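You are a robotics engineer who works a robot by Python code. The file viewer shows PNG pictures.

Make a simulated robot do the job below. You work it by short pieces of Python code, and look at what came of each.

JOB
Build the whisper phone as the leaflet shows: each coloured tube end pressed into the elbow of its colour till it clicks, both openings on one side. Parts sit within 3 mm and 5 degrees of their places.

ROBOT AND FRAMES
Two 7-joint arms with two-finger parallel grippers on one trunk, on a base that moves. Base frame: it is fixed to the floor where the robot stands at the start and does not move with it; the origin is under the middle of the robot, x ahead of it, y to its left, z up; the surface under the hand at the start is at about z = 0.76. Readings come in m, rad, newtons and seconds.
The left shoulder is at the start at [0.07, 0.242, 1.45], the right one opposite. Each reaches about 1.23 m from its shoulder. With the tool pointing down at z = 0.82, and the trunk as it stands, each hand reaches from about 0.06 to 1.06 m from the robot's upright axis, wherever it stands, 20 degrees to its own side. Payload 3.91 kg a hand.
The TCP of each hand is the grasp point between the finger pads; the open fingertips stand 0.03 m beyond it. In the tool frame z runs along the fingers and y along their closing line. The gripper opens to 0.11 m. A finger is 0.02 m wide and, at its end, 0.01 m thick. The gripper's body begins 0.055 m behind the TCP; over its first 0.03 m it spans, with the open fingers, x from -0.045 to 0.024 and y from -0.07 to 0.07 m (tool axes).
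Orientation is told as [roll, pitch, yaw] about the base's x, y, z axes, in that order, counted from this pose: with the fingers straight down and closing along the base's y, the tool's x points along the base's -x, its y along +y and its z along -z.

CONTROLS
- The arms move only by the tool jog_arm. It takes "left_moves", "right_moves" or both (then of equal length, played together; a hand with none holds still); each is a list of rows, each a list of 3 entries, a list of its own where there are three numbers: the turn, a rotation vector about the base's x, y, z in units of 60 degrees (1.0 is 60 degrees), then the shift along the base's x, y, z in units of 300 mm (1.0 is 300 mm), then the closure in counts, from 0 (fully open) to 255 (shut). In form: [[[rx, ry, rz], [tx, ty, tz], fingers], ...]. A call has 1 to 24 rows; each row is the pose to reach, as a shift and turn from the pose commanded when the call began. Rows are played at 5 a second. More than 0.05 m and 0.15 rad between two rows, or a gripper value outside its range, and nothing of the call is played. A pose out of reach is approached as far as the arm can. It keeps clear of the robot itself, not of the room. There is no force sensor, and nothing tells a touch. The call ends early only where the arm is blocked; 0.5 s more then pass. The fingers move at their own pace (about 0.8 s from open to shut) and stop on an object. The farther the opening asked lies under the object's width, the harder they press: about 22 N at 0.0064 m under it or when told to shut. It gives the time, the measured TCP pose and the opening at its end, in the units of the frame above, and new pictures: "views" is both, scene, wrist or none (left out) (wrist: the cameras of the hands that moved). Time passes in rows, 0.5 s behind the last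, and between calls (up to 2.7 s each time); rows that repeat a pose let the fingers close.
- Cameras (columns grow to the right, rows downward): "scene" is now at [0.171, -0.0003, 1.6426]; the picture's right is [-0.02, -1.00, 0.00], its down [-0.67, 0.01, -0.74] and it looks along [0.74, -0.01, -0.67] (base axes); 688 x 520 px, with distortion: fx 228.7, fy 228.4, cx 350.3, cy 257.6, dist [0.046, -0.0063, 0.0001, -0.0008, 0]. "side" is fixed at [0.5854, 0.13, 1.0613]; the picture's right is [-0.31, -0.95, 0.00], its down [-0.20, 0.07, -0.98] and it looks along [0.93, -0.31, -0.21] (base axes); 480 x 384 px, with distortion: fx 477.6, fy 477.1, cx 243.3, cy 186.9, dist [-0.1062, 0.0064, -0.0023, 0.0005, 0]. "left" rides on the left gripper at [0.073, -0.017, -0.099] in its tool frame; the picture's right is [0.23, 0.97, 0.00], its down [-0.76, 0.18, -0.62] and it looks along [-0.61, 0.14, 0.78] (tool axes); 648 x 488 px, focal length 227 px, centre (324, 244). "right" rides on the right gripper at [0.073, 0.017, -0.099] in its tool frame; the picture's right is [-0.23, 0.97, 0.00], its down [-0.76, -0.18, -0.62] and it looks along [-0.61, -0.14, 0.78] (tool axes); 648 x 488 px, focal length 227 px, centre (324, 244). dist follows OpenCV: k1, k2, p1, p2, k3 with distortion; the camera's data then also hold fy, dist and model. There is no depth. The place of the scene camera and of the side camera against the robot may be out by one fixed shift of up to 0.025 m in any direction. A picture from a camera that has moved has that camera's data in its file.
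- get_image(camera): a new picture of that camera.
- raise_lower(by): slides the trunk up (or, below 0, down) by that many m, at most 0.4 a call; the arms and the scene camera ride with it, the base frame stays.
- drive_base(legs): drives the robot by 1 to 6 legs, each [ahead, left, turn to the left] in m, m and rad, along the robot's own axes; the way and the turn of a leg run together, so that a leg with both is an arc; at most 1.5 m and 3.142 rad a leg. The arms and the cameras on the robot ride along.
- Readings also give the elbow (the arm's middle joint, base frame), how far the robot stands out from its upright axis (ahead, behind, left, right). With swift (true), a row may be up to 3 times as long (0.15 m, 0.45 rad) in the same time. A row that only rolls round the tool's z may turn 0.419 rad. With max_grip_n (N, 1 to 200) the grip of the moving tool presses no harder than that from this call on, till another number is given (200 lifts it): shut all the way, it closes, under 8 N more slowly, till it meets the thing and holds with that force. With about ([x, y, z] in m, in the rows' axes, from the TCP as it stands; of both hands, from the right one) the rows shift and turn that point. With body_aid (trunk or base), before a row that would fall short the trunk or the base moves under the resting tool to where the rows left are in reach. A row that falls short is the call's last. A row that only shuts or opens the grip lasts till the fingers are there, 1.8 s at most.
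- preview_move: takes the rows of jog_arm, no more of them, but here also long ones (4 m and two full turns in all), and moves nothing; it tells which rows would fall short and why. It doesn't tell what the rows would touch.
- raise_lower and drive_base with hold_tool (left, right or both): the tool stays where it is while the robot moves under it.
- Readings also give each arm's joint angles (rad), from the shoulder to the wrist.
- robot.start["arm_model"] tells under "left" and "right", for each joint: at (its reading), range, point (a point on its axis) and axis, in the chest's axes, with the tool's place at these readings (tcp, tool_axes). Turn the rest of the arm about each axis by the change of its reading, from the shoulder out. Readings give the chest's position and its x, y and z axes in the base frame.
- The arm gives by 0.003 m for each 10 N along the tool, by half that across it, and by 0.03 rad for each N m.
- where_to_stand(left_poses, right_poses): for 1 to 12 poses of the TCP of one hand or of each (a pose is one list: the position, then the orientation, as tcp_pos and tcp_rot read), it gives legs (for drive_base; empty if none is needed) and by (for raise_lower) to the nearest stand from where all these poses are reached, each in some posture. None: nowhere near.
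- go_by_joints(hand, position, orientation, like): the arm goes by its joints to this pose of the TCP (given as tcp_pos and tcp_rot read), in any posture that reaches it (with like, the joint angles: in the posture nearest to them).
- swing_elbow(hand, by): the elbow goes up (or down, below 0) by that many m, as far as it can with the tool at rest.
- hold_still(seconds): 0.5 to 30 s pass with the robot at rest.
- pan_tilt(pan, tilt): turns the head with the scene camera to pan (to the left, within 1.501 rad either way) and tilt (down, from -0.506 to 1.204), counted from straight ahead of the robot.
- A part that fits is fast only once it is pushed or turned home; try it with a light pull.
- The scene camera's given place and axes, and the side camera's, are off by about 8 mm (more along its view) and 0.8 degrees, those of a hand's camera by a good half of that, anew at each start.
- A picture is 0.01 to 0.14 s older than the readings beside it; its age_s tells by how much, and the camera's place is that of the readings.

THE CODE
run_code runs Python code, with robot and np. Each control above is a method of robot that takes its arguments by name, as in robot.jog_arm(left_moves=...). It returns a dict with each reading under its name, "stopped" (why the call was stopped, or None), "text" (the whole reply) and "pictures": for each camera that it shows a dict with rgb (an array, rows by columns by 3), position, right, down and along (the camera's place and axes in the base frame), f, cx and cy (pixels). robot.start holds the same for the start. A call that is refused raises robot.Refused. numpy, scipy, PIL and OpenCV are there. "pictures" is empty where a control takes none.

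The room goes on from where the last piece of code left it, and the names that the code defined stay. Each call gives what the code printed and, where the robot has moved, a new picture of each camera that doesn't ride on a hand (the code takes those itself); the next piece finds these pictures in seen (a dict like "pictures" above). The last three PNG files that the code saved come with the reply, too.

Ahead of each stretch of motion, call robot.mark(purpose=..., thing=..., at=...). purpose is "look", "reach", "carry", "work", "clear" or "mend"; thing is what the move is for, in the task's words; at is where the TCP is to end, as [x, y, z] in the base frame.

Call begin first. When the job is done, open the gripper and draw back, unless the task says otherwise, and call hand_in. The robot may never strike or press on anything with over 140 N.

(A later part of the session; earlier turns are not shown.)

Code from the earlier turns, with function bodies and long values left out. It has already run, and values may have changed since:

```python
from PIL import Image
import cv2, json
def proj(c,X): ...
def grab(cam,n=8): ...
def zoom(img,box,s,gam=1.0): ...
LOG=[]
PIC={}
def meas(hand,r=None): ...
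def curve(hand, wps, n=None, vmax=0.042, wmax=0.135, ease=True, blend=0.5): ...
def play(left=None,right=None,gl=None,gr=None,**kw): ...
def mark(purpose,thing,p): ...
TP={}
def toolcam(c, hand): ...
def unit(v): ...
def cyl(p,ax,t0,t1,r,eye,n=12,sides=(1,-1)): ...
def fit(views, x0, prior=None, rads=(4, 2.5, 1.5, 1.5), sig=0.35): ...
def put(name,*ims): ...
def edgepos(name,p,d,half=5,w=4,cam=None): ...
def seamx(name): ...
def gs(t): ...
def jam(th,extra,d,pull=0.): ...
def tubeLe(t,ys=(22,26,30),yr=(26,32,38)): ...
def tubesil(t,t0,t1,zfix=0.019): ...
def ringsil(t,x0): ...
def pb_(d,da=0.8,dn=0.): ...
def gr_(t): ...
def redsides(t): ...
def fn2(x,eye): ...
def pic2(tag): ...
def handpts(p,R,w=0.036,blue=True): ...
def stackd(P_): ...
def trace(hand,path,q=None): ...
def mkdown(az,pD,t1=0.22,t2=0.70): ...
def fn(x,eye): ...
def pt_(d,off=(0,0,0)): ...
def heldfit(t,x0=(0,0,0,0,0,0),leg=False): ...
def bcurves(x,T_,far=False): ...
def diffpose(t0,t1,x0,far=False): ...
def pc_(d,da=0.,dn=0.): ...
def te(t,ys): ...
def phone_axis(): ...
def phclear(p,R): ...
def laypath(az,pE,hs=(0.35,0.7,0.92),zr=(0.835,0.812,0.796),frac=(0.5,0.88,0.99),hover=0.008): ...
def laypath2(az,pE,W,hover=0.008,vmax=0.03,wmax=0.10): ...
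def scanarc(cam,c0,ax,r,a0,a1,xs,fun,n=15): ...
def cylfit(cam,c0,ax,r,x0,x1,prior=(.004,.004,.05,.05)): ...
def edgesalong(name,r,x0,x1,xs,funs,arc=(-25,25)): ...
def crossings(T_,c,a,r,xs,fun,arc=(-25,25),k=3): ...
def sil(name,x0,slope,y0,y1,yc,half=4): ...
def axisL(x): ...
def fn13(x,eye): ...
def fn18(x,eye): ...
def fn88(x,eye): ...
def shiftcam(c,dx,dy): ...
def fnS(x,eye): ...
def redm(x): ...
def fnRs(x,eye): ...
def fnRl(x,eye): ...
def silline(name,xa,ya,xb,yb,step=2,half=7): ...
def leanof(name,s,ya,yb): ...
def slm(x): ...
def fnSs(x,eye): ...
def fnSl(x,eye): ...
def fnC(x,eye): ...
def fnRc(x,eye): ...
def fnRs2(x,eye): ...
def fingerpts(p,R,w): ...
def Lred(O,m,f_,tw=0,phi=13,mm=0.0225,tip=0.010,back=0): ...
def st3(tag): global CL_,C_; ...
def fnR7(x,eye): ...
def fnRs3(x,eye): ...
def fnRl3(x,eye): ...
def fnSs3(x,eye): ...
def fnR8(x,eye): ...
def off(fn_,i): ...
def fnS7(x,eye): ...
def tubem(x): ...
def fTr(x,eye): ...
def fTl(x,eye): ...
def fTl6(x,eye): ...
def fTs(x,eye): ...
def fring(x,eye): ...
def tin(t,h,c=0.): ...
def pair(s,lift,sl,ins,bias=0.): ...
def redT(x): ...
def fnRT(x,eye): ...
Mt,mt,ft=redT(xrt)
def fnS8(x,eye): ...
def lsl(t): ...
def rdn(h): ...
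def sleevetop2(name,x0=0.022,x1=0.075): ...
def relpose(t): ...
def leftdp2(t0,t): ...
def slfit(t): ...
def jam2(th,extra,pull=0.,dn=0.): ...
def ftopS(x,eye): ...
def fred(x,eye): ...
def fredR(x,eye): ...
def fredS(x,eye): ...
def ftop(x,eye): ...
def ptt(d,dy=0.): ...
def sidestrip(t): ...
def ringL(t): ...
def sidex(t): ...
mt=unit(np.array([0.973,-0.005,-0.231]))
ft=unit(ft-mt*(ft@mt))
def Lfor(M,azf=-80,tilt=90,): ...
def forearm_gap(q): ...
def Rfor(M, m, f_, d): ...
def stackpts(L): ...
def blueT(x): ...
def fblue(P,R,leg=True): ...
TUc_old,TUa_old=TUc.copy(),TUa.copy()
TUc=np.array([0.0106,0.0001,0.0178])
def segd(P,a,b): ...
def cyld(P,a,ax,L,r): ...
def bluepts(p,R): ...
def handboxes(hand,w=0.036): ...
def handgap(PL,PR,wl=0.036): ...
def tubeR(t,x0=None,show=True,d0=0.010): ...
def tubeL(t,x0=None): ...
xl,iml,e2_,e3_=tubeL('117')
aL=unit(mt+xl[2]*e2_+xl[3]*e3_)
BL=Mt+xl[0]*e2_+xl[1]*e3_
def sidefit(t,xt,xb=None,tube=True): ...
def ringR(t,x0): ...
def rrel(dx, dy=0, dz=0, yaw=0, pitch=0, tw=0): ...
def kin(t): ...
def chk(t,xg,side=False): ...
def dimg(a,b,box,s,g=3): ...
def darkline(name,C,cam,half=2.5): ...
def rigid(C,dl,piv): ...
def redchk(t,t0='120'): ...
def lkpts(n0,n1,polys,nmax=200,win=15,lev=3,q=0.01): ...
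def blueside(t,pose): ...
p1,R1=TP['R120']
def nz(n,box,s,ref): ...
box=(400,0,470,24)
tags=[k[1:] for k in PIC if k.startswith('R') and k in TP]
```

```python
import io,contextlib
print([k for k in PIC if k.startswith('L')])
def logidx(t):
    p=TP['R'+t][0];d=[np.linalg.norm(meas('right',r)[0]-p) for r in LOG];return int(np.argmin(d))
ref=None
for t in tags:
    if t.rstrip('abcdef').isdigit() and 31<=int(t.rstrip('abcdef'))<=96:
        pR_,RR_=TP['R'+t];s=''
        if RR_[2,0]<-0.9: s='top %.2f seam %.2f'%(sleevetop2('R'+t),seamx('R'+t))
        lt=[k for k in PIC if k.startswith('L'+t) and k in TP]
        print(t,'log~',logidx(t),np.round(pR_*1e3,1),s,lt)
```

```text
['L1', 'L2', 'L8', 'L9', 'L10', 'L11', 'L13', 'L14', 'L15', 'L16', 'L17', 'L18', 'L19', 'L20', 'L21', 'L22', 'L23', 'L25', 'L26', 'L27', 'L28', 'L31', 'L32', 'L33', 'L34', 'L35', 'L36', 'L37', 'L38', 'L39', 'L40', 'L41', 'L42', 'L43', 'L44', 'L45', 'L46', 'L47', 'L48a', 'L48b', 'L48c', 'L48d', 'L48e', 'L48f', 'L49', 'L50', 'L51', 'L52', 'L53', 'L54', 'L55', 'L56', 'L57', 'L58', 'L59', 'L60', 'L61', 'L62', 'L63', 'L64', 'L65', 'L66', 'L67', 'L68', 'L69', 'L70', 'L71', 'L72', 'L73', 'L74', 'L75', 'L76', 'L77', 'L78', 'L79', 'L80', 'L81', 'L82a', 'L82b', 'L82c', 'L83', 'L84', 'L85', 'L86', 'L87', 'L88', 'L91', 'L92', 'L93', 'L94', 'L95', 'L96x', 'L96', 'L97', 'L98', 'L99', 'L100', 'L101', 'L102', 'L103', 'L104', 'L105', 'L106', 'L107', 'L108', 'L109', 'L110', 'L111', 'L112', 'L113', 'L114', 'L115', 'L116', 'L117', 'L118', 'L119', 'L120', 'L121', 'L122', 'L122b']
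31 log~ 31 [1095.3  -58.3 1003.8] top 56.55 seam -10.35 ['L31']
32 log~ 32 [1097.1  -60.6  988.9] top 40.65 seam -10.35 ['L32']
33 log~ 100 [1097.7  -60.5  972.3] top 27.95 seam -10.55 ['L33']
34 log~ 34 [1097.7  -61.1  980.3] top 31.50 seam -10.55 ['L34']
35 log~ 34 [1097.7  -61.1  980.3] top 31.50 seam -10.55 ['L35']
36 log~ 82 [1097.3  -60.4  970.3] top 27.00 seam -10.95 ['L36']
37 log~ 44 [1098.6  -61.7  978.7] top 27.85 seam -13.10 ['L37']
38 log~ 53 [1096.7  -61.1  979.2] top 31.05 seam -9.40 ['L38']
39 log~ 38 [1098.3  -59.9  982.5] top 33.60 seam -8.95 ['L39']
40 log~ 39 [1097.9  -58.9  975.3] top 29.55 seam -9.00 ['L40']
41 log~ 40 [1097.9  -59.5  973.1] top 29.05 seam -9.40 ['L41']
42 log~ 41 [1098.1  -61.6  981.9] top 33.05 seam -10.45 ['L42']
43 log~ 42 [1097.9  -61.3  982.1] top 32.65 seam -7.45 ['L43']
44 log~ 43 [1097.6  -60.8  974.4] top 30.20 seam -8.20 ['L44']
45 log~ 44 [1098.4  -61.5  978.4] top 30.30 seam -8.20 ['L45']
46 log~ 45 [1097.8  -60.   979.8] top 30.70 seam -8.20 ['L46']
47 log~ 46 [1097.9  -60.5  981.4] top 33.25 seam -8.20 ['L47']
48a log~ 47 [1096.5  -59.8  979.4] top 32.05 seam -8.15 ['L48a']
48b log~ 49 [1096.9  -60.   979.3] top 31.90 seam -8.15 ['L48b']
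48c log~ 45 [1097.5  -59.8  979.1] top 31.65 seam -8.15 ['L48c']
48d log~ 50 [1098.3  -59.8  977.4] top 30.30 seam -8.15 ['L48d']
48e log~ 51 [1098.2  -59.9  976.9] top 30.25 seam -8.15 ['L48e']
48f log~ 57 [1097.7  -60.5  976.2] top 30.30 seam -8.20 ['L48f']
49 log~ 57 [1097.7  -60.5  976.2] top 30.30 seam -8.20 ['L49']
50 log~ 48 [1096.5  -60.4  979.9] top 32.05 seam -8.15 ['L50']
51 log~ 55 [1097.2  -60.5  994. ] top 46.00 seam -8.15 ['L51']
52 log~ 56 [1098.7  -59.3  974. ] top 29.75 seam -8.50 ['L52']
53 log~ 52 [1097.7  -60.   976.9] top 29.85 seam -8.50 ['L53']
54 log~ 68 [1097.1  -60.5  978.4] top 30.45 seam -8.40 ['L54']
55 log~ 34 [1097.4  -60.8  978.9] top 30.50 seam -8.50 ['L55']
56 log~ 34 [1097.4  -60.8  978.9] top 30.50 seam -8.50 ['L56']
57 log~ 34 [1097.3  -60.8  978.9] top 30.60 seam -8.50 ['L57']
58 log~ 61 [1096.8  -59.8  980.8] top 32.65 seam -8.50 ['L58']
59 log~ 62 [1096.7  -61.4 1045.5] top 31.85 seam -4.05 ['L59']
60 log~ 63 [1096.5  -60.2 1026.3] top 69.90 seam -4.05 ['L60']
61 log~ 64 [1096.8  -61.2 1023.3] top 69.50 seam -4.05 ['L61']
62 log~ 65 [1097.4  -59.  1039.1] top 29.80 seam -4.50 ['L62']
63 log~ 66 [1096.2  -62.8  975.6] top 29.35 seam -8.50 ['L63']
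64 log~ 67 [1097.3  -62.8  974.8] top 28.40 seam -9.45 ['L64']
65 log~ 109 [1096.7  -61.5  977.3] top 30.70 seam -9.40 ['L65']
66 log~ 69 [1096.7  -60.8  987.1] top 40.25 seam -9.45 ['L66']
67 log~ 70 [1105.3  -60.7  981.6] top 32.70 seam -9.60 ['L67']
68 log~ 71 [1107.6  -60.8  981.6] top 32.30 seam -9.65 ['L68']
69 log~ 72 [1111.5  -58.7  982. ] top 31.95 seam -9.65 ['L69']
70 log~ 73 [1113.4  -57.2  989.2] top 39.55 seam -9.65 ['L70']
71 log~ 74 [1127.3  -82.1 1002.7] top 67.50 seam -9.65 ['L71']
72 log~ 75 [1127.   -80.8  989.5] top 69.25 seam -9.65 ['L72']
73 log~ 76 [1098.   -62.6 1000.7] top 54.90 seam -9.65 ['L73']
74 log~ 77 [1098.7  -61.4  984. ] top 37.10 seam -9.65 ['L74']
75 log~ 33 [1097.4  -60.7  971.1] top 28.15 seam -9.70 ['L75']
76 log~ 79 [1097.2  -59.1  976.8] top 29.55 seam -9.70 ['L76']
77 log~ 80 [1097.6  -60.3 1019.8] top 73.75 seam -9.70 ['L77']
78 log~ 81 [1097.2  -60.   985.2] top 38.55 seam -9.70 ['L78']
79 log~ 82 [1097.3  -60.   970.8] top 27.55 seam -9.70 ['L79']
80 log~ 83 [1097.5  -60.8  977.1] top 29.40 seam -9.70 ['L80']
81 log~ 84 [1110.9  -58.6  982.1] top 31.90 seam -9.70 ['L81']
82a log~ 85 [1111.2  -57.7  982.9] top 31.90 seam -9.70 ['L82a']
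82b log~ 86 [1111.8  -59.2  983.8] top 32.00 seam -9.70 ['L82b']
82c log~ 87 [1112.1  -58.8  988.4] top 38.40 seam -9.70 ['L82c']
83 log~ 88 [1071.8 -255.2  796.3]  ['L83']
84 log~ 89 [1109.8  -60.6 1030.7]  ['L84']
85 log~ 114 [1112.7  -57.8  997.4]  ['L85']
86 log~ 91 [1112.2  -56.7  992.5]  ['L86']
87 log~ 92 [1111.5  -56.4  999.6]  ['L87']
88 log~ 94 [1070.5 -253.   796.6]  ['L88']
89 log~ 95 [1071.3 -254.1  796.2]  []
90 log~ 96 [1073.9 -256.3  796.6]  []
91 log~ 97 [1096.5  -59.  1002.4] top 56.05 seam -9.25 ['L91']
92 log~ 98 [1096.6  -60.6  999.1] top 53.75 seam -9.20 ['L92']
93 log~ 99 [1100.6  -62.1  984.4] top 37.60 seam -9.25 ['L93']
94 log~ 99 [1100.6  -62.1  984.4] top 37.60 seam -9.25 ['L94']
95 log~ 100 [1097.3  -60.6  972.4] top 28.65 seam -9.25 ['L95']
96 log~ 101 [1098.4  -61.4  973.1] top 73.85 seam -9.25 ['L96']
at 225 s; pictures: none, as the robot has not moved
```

```python
box=(270,0,520,280)
put('a.png',*[zoom(PIC['L'+t]['rgb'],box,1.25,0.7) for t in('28','31','32','33','38','59')])
put('b.png',*[zoom(PIC['L'+t]['rgb'],box,1.25,0.7) for t in('62','88','91','92','93','95')])
def sleeveL(t,x0):
    T_=toolcam(PIC['L'+t],'left');e2=unit(ft-mt*(mt@ft));e3=np.cross(mt,e2)
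    def fn(x,eye):
        a=unit(mt+x[2]*e2+x[3]*e3);B=Mt+x[0]*e2+x[1]*e3
        return cyl(B,a,0.008,0.056,0.018,eye,24)
    with contextlib.redirect_stdout(io.StringIO()): x,ED=fit([(T_,fn,None)],x0,prior=[.01,.01,.2,.2],rads=(10,6,3,2,1.2))
    return x
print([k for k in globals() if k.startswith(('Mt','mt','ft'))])
for t in('23','25','26','27','28','31','32','33','34','36','38','39','44','45','59','60','62','63','64','73','74','75','83','84','85','86','87','88','91','92','93','95'):
    x=sleeveL(t,[0,0,0,0]);print(t,np.round(x*1e3,1),'ring end e2,e3',np.round((x[:2]+0.06*x[2:])*1e3,2))
```

```text
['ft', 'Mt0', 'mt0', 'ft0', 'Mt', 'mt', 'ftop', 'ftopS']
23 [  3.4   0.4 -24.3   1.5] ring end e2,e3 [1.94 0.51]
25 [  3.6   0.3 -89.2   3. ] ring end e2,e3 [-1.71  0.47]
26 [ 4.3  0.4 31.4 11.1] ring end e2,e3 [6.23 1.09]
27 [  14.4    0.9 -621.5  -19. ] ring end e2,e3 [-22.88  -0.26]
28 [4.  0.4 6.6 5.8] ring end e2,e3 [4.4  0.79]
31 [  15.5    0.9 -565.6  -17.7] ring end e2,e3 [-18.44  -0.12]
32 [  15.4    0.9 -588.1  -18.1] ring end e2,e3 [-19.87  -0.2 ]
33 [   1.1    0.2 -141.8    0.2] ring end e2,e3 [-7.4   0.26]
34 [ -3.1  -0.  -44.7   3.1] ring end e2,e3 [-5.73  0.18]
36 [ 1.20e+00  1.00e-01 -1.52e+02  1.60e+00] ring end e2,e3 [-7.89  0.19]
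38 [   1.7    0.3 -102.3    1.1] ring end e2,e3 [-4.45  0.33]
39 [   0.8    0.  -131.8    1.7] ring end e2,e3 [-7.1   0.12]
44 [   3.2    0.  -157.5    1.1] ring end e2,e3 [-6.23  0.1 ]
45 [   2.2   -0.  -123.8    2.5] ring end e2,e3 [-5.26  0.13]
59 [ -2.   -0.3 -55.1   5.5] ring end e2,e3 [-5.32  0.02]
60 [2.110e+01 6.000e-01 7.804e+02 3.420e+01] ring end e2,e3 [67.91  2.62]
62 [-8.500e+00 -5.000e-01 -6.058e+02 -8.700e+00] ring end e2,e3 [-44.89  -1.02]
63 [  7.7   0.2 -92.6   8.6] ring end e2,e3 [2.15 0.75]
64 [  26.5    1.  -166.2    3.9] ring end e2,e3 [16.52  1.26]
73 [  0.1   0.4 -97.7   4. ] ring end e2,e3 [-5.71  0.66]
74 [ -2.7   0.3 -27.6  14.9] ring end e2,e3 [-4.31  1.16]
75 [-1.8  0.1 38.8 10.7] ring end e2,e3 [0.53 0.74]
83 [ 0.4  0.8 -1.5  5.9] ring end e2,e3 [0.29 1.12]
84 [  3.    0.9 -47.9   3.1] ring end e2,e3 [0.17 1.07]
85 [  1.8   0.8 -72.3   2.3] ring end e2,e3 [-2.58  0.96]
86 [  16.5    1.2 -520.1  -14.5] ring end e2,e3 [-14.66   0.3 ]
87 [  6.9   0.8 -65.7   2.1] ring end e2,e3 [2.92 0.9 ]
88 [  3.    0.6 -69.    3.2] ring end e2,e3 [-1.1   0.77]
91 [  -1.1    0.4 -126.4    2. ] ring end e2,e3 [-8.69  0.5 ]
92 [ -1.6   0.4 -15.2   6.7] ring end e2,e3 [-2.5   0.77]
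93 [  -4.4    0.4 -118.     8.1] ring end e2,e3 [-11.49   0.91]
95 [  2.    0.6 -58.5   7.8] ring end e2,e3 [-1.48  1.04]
at 225 s; pictures: a.png, b.png
```

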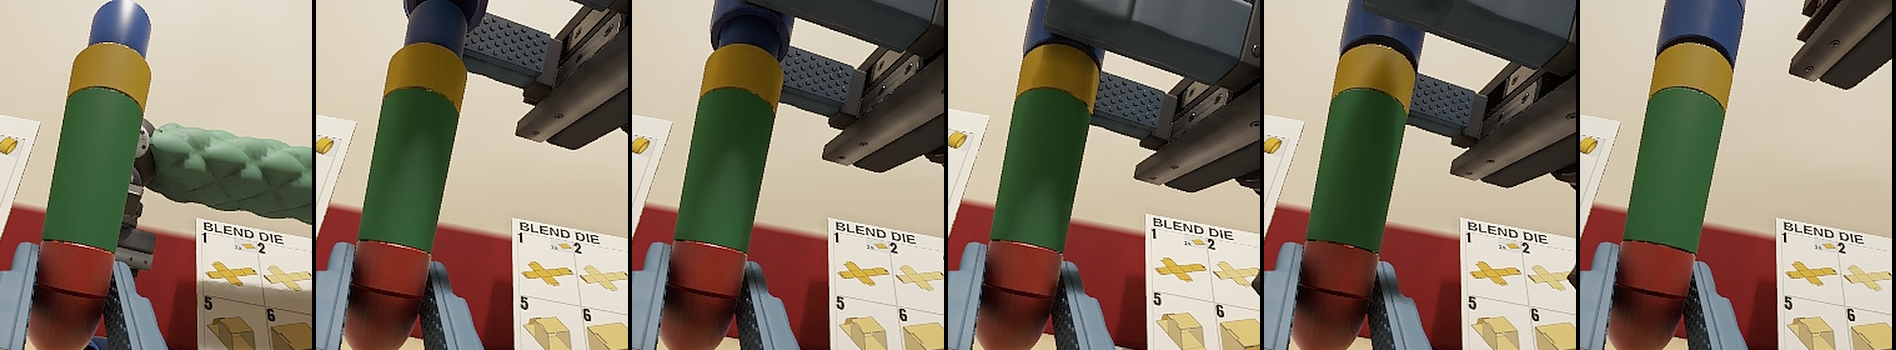

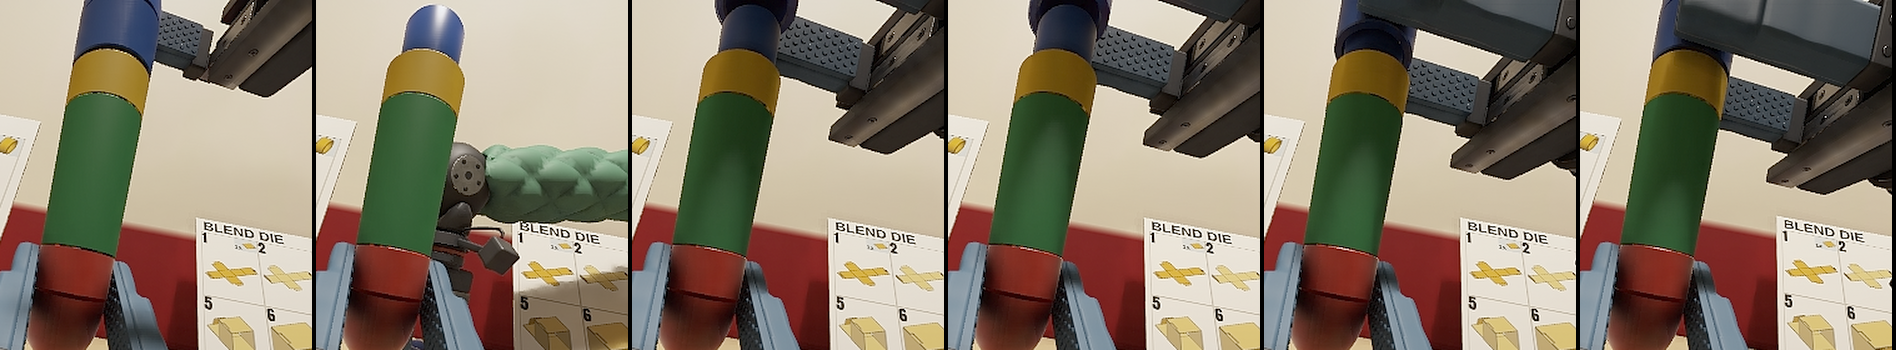

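```python
tg=rrel(-0.006,0,0)
mark('mend','blue elbow',tg[0])
play(right=curve('right',[tg],n=4))
x13=chk('123',0.009);redchk('123')
put('b.png',zoom(PIC['R123']['f32'],(270,170,370,250),10,0.45),zoom(PIC['L123']['f32'],(400,0,480,40),10,0.45))
```

```text
t 226.3 stopped: None stand [ 0.783  0.313 -0.598  1.449]
  left [ 0.9663 -0.0445  0.8112] err [-2.7  1.  -0.2] [-0.09 -0.25  0.06] w 0.0356 q [-0.438  0.079 -0.625  1.791 -1.454  0.412 -0.393] sw -23 clr 0.033 table
  right [ 1.0802 -0.0438  0.8316] err [-1.6 -0.  -1. ] [0.   0.04 0.06] w 0.0355 q [ 0.525  0.796 -1.354  2.128  0.651 -1.426  0.508] sw 69 clr 0.071 blend
["right joints allow a turn about the tool's z of: [3.491, -4.189]"]
latch 0.09 top 35.9 seam -9.65
kin tube end [-13.96   0.67   0.34] dir [ 1.0e+00  6.0e-04 -3.6e-03] f [ 0.0184 -0.9998 -0.004 ]
fit n 81 rms px 0.24 x(mm) [ 8.49  0.2  -1.87  2.82 -3.64] sd [0.09 0.06 0.27 1.37 6.03]
ring rel mouth [ 8.99  0.   -0.47] yaw,pitch [ 0.0028 -0.0036]
fit n 96 rms px 0.27 x(mm) [  1.61   0.88 -20.26  -8.01   0.38  -0.11] sd [0.23 0.06 4.55 1.14 0.1  0.22]
red seam -0.176 [ 0.31 -0.13 -0.23 -0.18 -0.18 -0.25 -0.24 -0.15 -0.06 -0.25 -0.15 -0.03] bend 0.17
at 226 s; pictures: scene, side, a.png, b.png
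```

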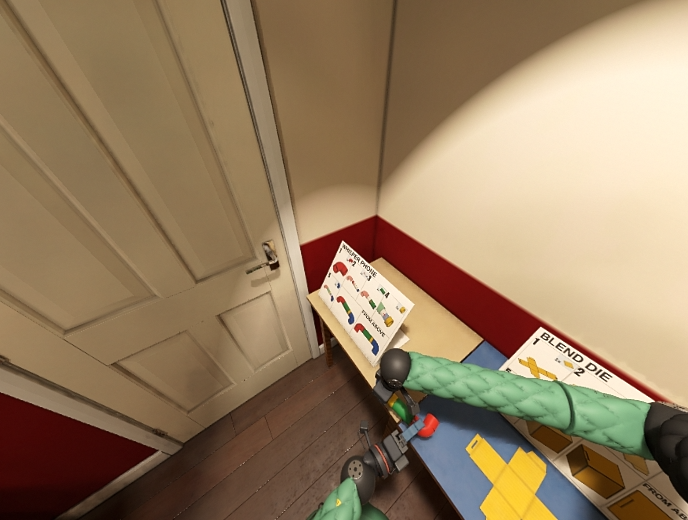

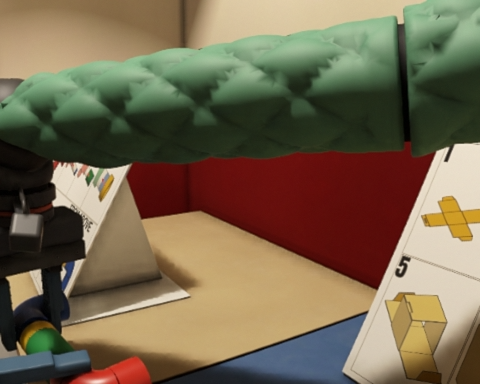

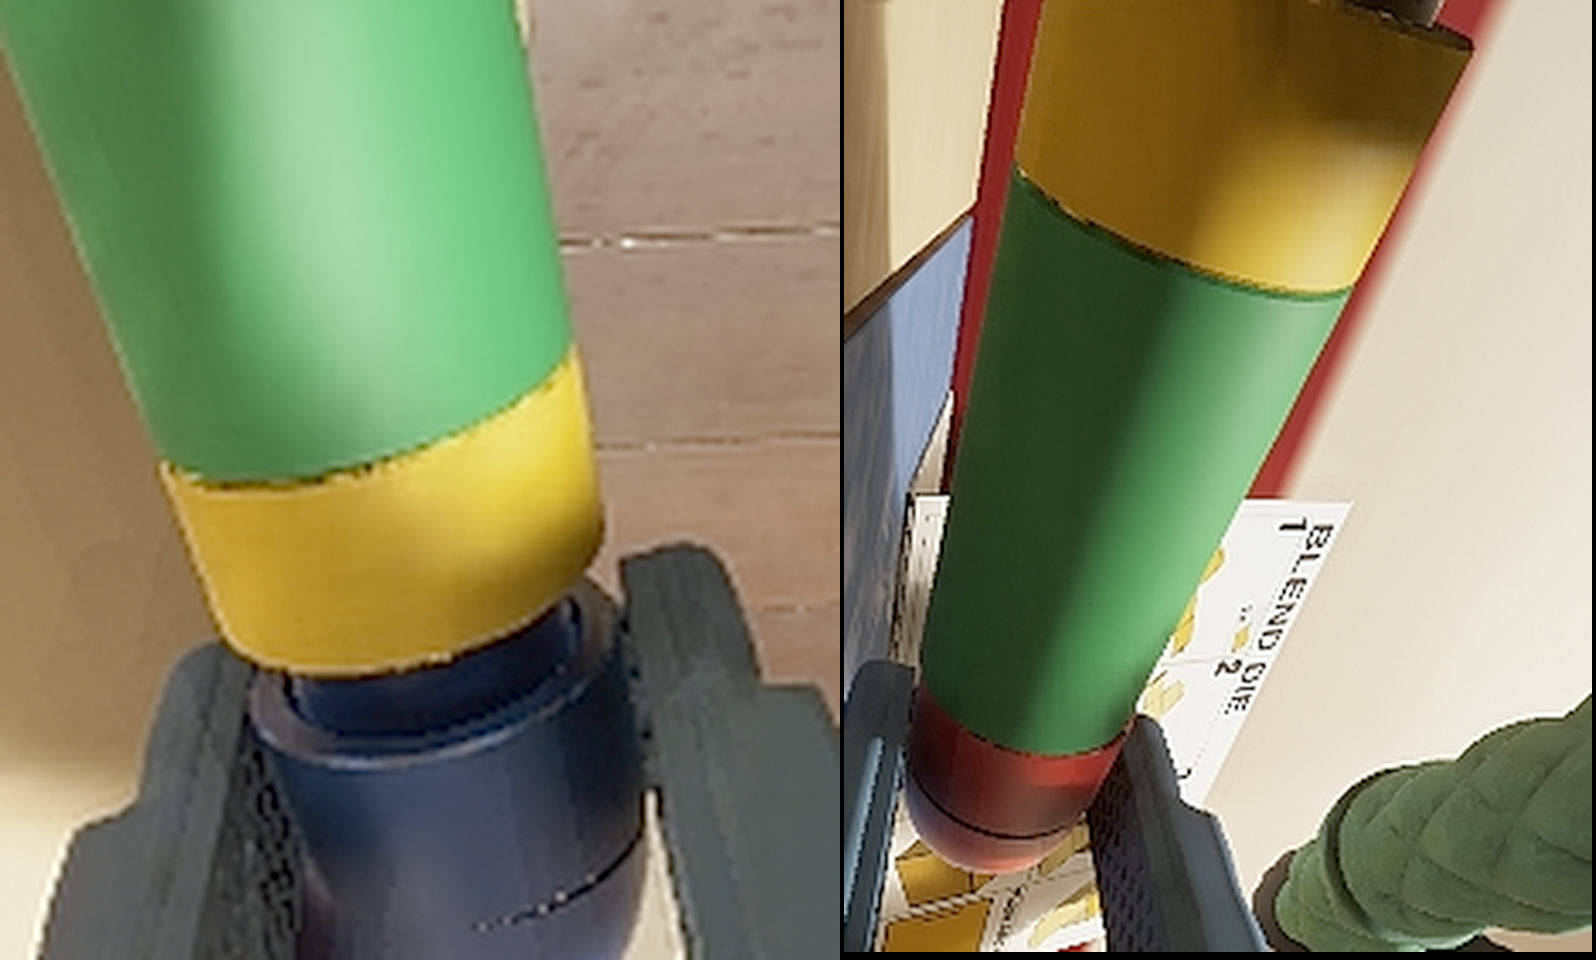

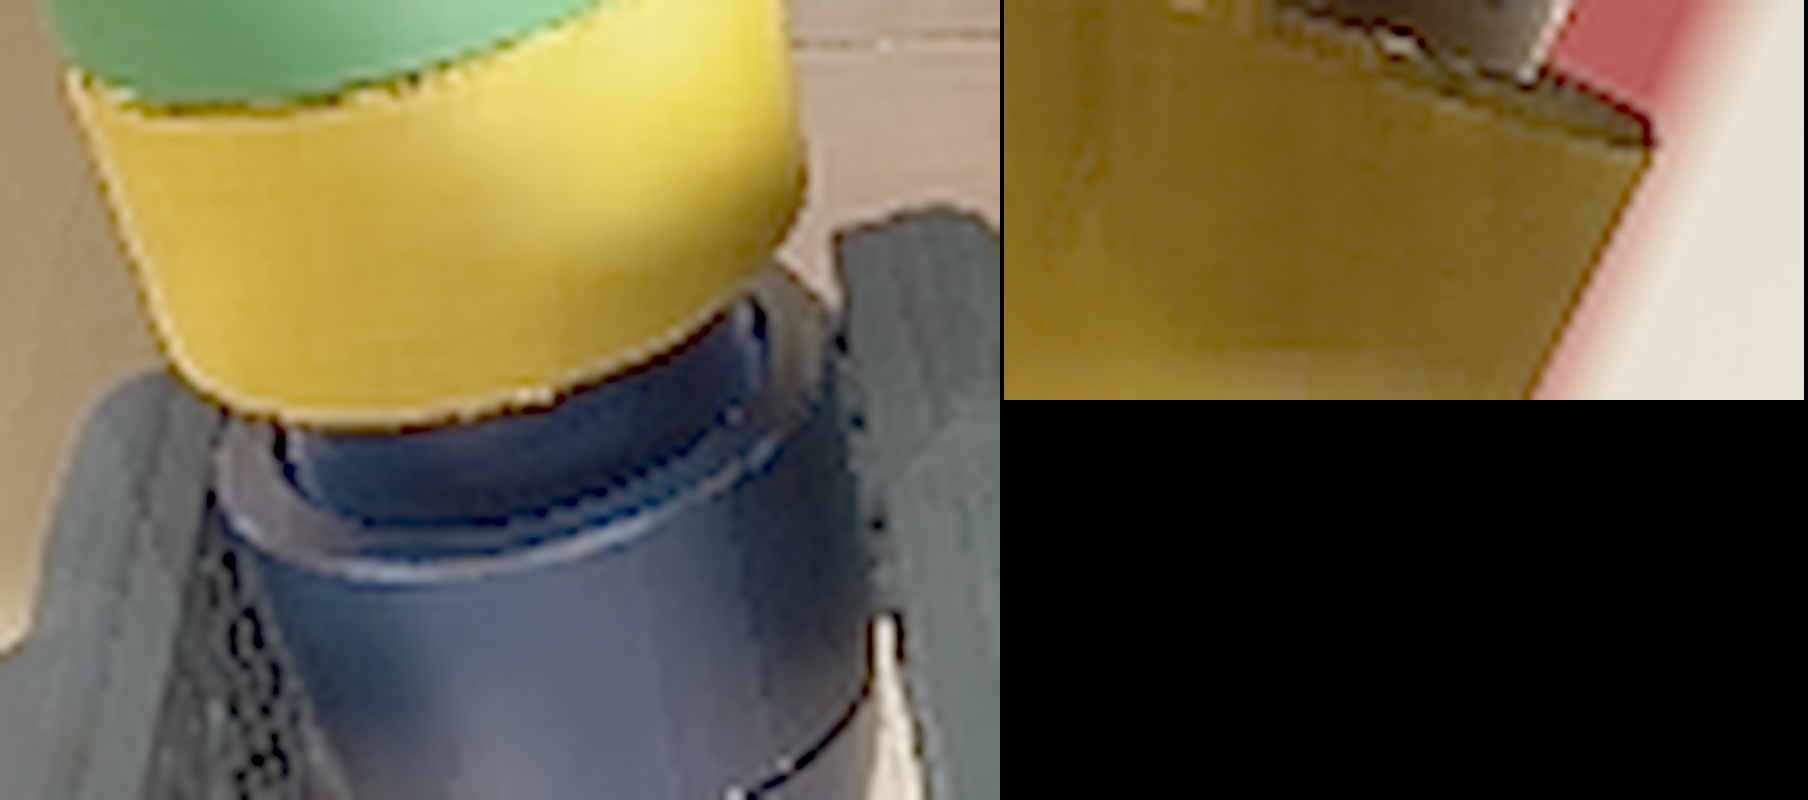

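```python
ims=[]
for t,dx in(('121',6.0),('122',18.35),('123',12.35)):
    print(t,end=' ');x_,im=blueside(t,(p1+R1@np.array([dx*1e-3,0,0]),R1));ims.append(im)
    print('   reading',np.round(R1.T@(TP['R'+t][0]+TP['R'+t][1]@TUc-p1-R1@TUc)*1e3,2))
put('a.png',*ims)
put('b.png',*dimg('L121','L123',(370,0,480,110),5,g=2))
put('c.png',*dimg('L121','L123',(285,180,385,270),6))
def sil(name,pts,d): return np.round([edgepos(name,p,d,5,3) for p in pts],2)
T_=toolcam(PIC['L121'],'left');aa=unit(aL+0.0095*e2_)
S=[proj(T_,c) for c in cyl(BL,aa,0.01,0.076,0.018,T_['position'],7)]
for t in('120','121','122','123'):
    print(t,[sil('L'+t,s,(1,0.3)) for s in S])
```

```text
121 fit n 20 rms px 0.18 x(mm) [-0.07  3.26] sd [0.14 0.17]
   reading [ 5.74 -0.85  0.81]
122 fit n 20 rms px 0.2 x(mm) [-0.01  3.29] sd [0.14 0.17]
   reading [17.88 -0.67  1.37]
123 fit n 20 rms px 0.16 x(mm) [0.53 2.37] sd [0.14 0.16]
   reading [13.07 -0.51  0.28]
code99:6: RuntimeWarning: invalid value encountered in scalar divide
  return (ww@tt[lo:hi])/ww.sum()
120 [array([ 0.16, -0.12,  0.3 ,  0.6 ,  0.64,  0.97,  0.94]), array([ 0.03,  0.14, -3.96,  0.45,  0.5 , -0.12,   nan])]
121 [array([-0.29,  2.76, -0.11, -0.31, -0.27, -0.31, -0.85]), array([-0.19, -0.11, -4.18,  0.03,  0.12, -0.73,   nan])]
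122 [array([-1.2 ,  2.81, -1.68, -1.65, -2.14,  3.66, -3.79]), array([-0.77, -0.97, -4.13, -1.64, -2.12, -3.47,   nan])]
123 [array([-0.88,  2.84, -0.32, -0.22, -0.18, -0.11, -0.11]), array([-0.54, -0.51, -4.14, -0.27, -0.26, -1.08,   nan])]
at 226 s; pictures: a.png, b.png, c.png
```

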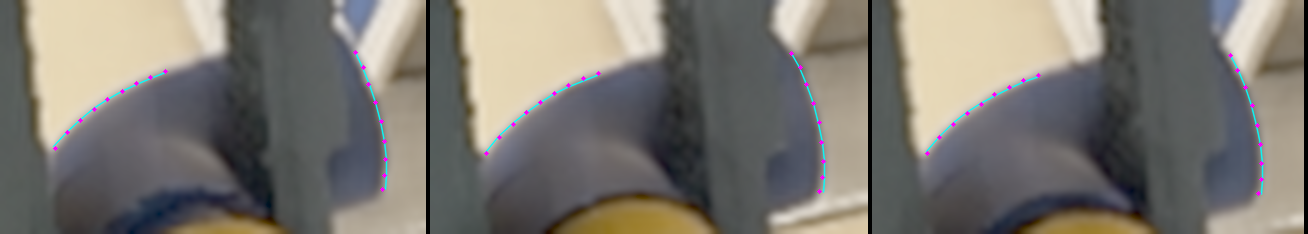

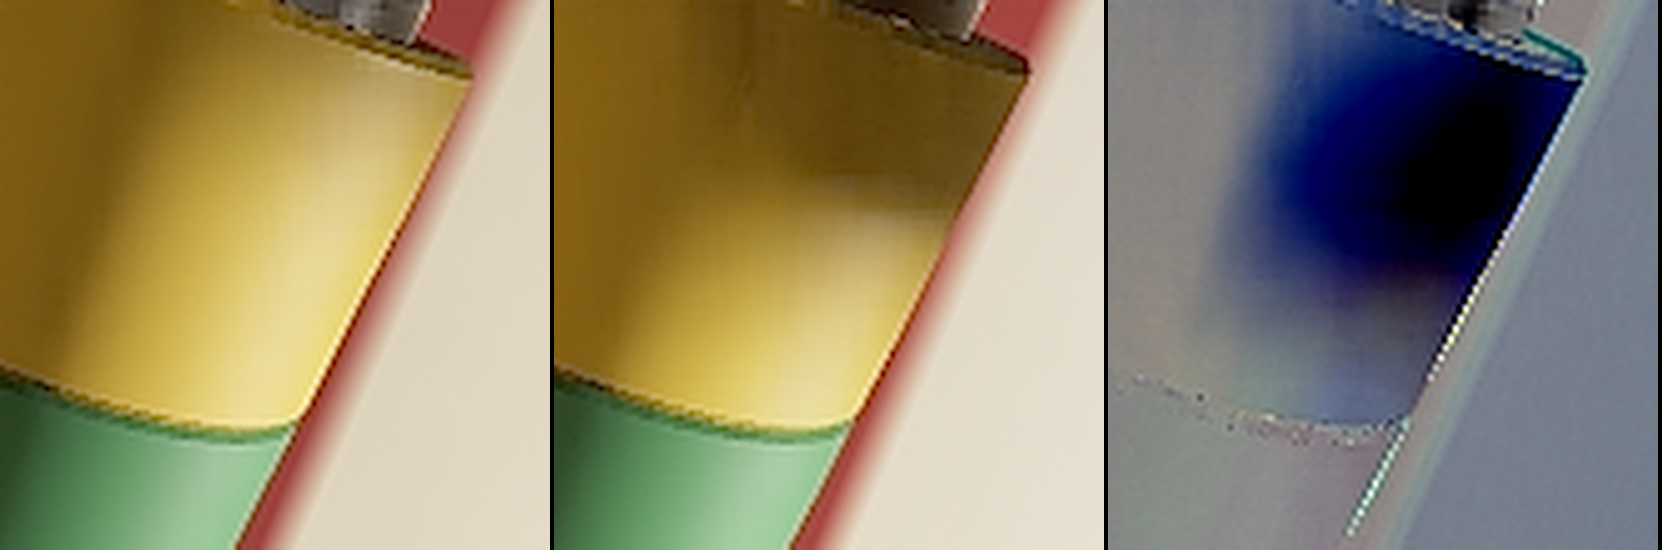

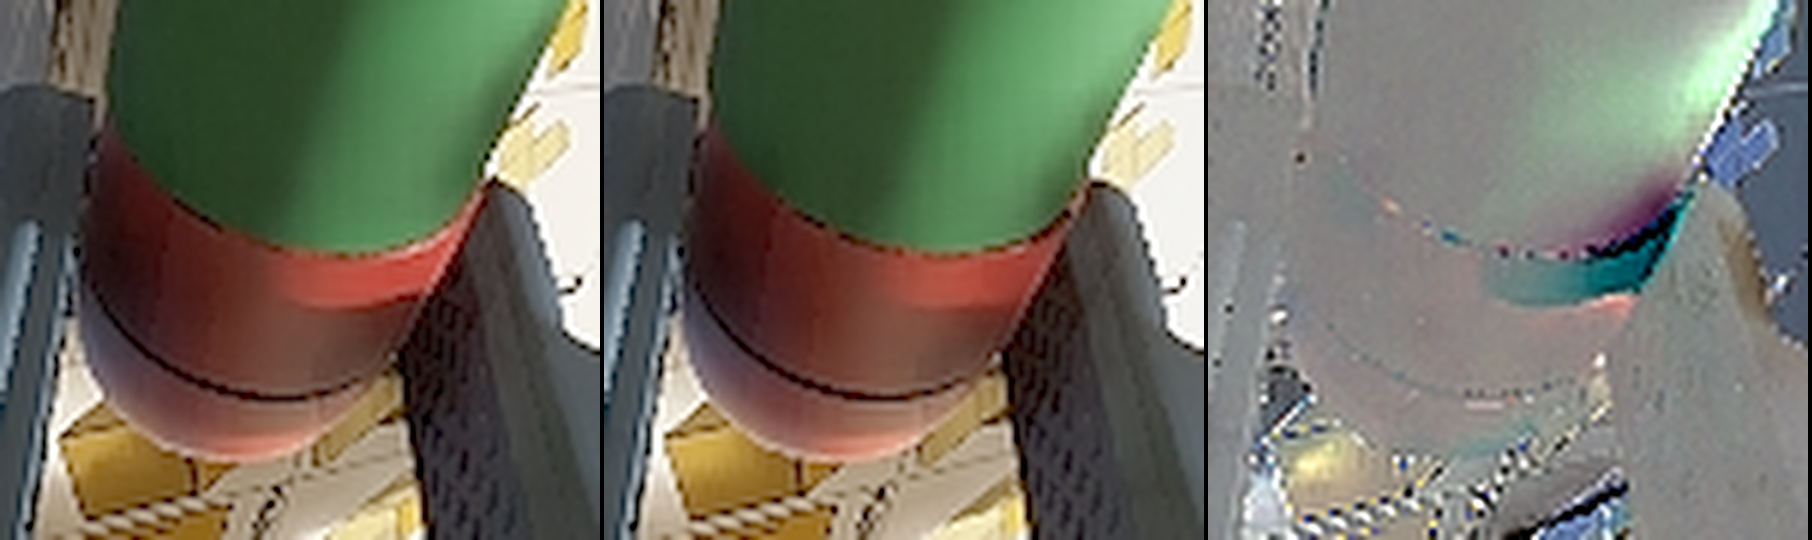

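```python
tg=rrel(0.002,0,0.0002)
mark('work','blue elbow onto the blue tube end',rrel(0.0075)[0])
play(right=curve('right',[tg],n=3))
x14=chk('124',0.007);redchk('124')
top=sleevetop2('R124');blueside('124',(p1+R1@np.array([(48.25-top)*1e-3,0,0]),R1))
for t in('121','123','124'): print(t,[sil('L'+t,s,(1,0.3)) for s in S])
```

```text
t 227.0 stopped: None stand [ 0.783  0.313 -0.598  1.449]
  left [ 0.9661 -0.0446  0.8112] err [-2.8  0.9 -0.2] [-0.09 -0.25  0.06] w 0.0356 q [-0.438  0.079 -0.625  1.791 -1.454  0.412 -0.393] sw -23 clr 0.033 table
  right [ 1.0791 -0.0443  0.8312] err [-0.8 -0.1 -1.1] [0.   0.04 0.06] w 0.0355 q [ 0.524  0.799 -1.354  2.128  0.649 -1.424  0.508] sw 69 clr 0.071 blend
["right joints allow a turn about the tool's z of: [3.665, -4.189]"]
latch -3.12 top 34.3 seam -9.6
kin tube end [-14.99   0.82  -0.29] dir [ 1.0e+00  1.0e-04 -3.6e-03] f [ 0.0179 -0.9998 -0.0051]
fit n 83 rms px 0.21 x(mm) [  7.     0.15  -1.91   1.62 -12.09] sd [0.09 0.06 0.27 1.31 5.94]
ring rel mouth [ 7.5  -0.05 -0.51] yaw,pitch [ 0.0016 -0.0121]
fit n 96 rms px 0.23 x(mm) [ 1.750e+00  9.200e-01 -2.168e+01 -2.490e+00  3.200e-01 -1.000e-02] sd [0.22 0.06 4.3  1.11 0.1  0.2 ]
red seam -0.178 [ 0.33 -0.13 -0.23 -0.19 -0.17 -0.25 -0.24 -0.15 -0.06 -0.24 -0.13 -0.04] bend 0.18
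fit n 20 rms px 0.16 x(mm) [0.44 2.67] sd [0.14 0.16]
121 [array([-0.29,  2.76, -0.11, -0.31, -0.27, -0.31, -0.85]), array([-0.19, -0.11, -4.18,  0.03,  0.12, -0.73,   nan])]
123 [array([-0.88,  2.84, -0.32, -0.22, -0.18, -0.11, -0.11]), array([-0.54, -0.51, -4.14, -0.27, -0.26, -1.08,   nan])]
124 [array([-0.91,  2.86, -0.9 , -0.78, -1.17, -1.24, -1.06]), array([-0.74, -0.83, -4.14, -0.96, -1.35, -2.3 ,   nan])]
at 227 s; pictures: scene, side, a.png
```

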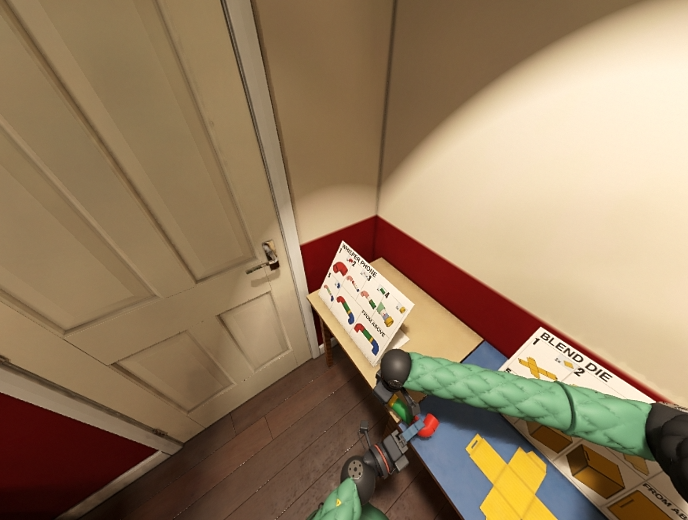

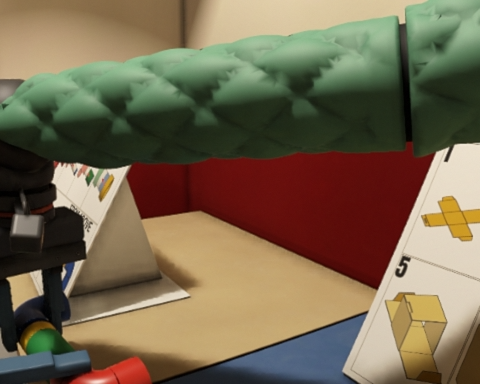

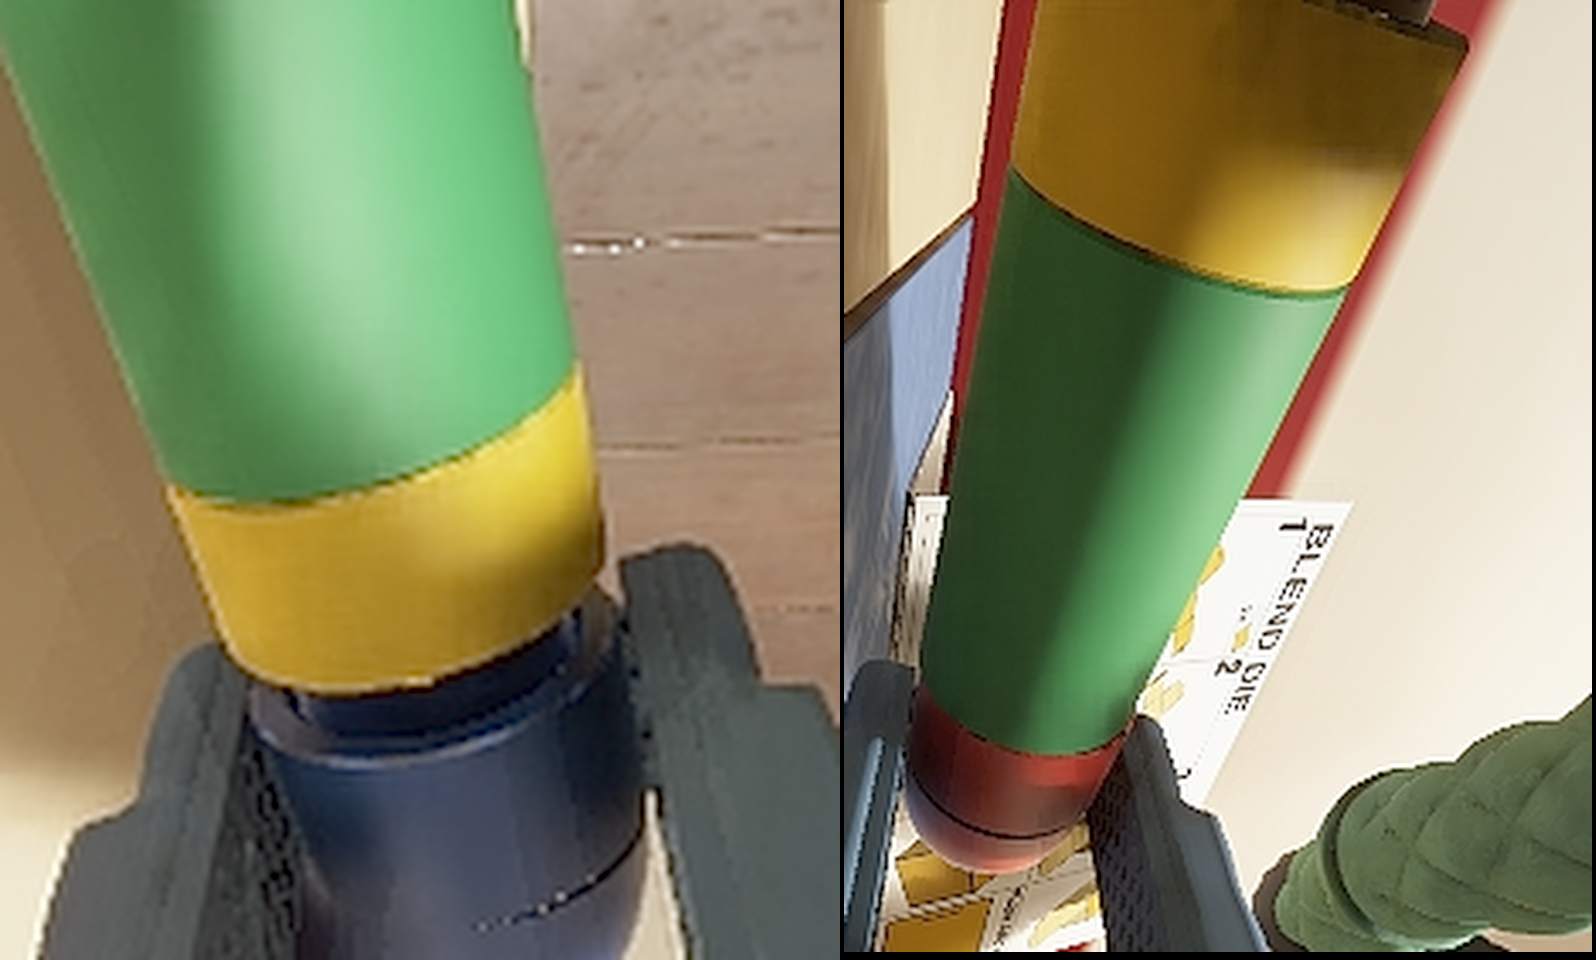

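```python
for t in range(103,122):
    with contextlib.redirect_stdout(io.StringIO()): xl_=tubeL(str(t))[0]
    print(t,round(edgepos('L%d'%t,(454.5,3),(1,0.0),8,0),2),np.round(xl_*1e3,2),np.round((xl_[:2]+0.07*xl_[2:4])*1e3,2))
put('a.png',*[zoom(PIC['L%d'%t]['rgb'],(420,0,480,40),4,0.7) for t in range(108,116)])
```

```text
103 -1.07 [ 1.100e+00  4.000e-01 -2.844e+01 -1.039e+01  1.000e-02 -3.600e-01] [-0.89 -0.32]
104 -1.3 [  1.41   0.34 -17.77  -8.8    0.19  -0.71] [ 0.16 -0.27]
105 4.85 [ -3.04   1.63 -23.1   12.74   1.92   4.33] [-4.66  2.52]
106 -4.05 [  0.2    2.83 -30.05 -26.24   0.64   0.84] [-1.9   0.99]
107 -0.95 [  0.8    0.82 -25.06   0.04   0.21   0.25] [-0.95  0.82]
108 -0.93 [  0.93   0.8  -26.87  -0.16   0.21   0.05] [-0.95  0.79]
109 0.07 [  2.05  -0.15 -30.02   0.2    0.24  -0.69] [-0.05 -0.14]
110 1.06 [  1.93  -0.14 -24.06  -4.35   0.16  -0.51] [ 0.24 -0.44]
111 1.06 [  1.94  -0.16 -25.59  -4.87   0.19  -0.59] [ 0.15 -0.5 ]
112 4.07 [  1.89  -0.15  -7.44 -14.89   0.35  -0.84] [ 1.37 -1.2 ]
113 1.06 [  1.87  -0.15 -24.13  -5.22   0.18  -0.35] [ 0.19 -0.51]
114 1.07 [  1.92  -0.15 -24.65  -5.44   0.19  -0.5 ] [ 0.2  -0.53]
115 1.02 [  1.37   0.58 -18.73  -6.33   0.08  -0.24] [0.06 0.14]
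116 1.01 [  1.4    0.6  -20.62  -6.41   0.14  -0.17] [-0.04  0.15]
117 1.03 [  1.41   0.61 -17.79  -7.45   0.02  -0.3 ] [0.16 0.09]
118 1.03 [  1.35   0.61 -17.22  -7.43   0.02  -0.24] [0.14 0.09]
119 1.02 [  1.43   0.6  -18.43  -7.49   0.05  -0.33] [0.14 0.08]
120 1.02 [  1.41   0.59 -18.29  -7.88   0.03  -0.3 ] [0.13 0.04]
121 0.09 [ 1.51  0.69 -8.76 -6.95  0.03 -0.17] [0.9  0.21]
at 227 s; pictures: a.png
```

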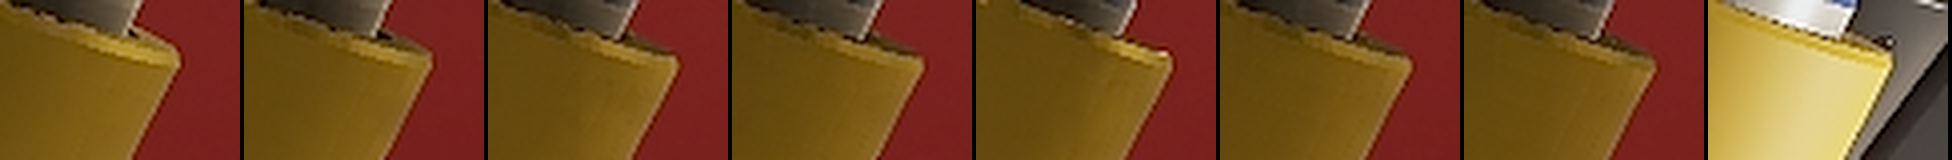

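```python
tl=['28','31','32','33','34','36','37','38','39','40','41','42','43','44','45','46','47','48a','48d','48e','48f','50','52','53','54','55','58','59','60','61','62','63','64','65']
ims=[zoom(PIC['L'+t]['rgb'],(310,0,410,70),2.3,0.6) for t in tl]
for im,t in zip(ims,tl): cv2.putText(im,t,(3,150),0,0.7,(255,255,255),2)
while len(ims)%8: ims.append(ims[0]*0)
Image.fromarray(np.vstack([np.hstack(ims[i:i+8]) for i in range(0,len(ims),8)])).save('a.png')
for t in tl:
    print(t,'blue left',round(edgepos('L'+t,(331,24),(1,0.17),6,2),2),' tube left',round(edgepos('L'+t,(342,26),(1,0.17),4,1),2),' red left',round(edgepos('L'+t,(303,208),(1,0.15),4,3),2),'red seam',round(edgepos('L'+t,(330,238),(0,1),3,3),2))
```

```text
28 blue left 1.27  tube left -0.38  red left -3.33 red seam -1.52
31 blue left -0.78  tube left -0.38  red left -3.34 red seam -1.52
32 blue left 1.52  tube left -1.35  red left -3.35 red seam -1.54
33 blue left 1.03  tube left 3.31  red left -3.34 red seam -1.55
34 blue left 0.84  tube left 1.74  red left -3.34 red seam -1.56
36 blue left 1.21  tube left 3.27  red left -3.34 red seam -1.56
37 blue left -1.04  tube left 0.8  red left -3.35 red seam -1.55
38 blue left 1.43  tube left -3.12  red left -3.34 red seam -1.55
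39 blue left 0.98  tube left 0.57  red left -3.35 red seam -1.56
40 blue left 1.22  tube left 3.16  red left -3.34 red seam -1.54
41 blue left 1.6  tube left -3.03  red left -3.34 red seam -1.54
42 blue left 1.08  tube left 2.65  red left -3.34 red seam -1.53
43 blue left 1.23  tube left -3.02  red left -3.34 red seam -1.54
44 blue left 1.15  tube left -3.03  red left -3.34 red seam -1.55
45 blue left 0.61  tube left -3.1  red left -3.35 red seam -1.54
46 blue left 0.28  tube left -3.07  red left -3.35 red seam -1.54
47 blue left 0.45  tube left 3.04  red left -3.35 red seam -1.54
48a blue left 2.05  tube left -3.12  red left -3.34 red seam -1.54
48d blue left 1.26  tube left -3.03  red left -3.34 red seam -1.54
48e blue left 1.16  tube left -3.02  red left -3.34 red seam -1.53
48f blue left 1.44  tube left -3.01  red left -3.34 red seam -1.53
50 blue left 2.05  tube left -3.09  red left -3.34 red seam -1.54
52 blue left 0.82  tube left -3.03  red left -3.34 red seam -1.55
53 blue left 0.9  tube left -3.09  red left -3.34 red seam -1.54
54 blue left 2.43  tube left -3.11  red left -3.34 red seam -1.53
55 blue left 2.43  tube left -3.2  red left -3.34 red seam -1.54
58 blue left 2.38  tube left -3.21  red left -3.34 red seam -1.54
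59 blue left 2.22  tube left -3.01  red left -3.32 red seam -1.54
60 blue left 1.3  tube left -3.12  red left -3.32 red seam -1.54
61 blue left 0.56  tube left -3.02  red left -3.38 red seam 0.33
62 blue left 1.11  tube left -3.12  red left -3.33 red seam -2.19
63 blue left 1.12  tube left -3.13  red left -3.33 red seam -2.18
64 blue left 1.49  tube left 3.25  red left -3.34 red seam -2.2
65 blue left 1.49  tube left -3.02  red left -3.34 red seam -2.19
at 227 s; pictures: a.png
```

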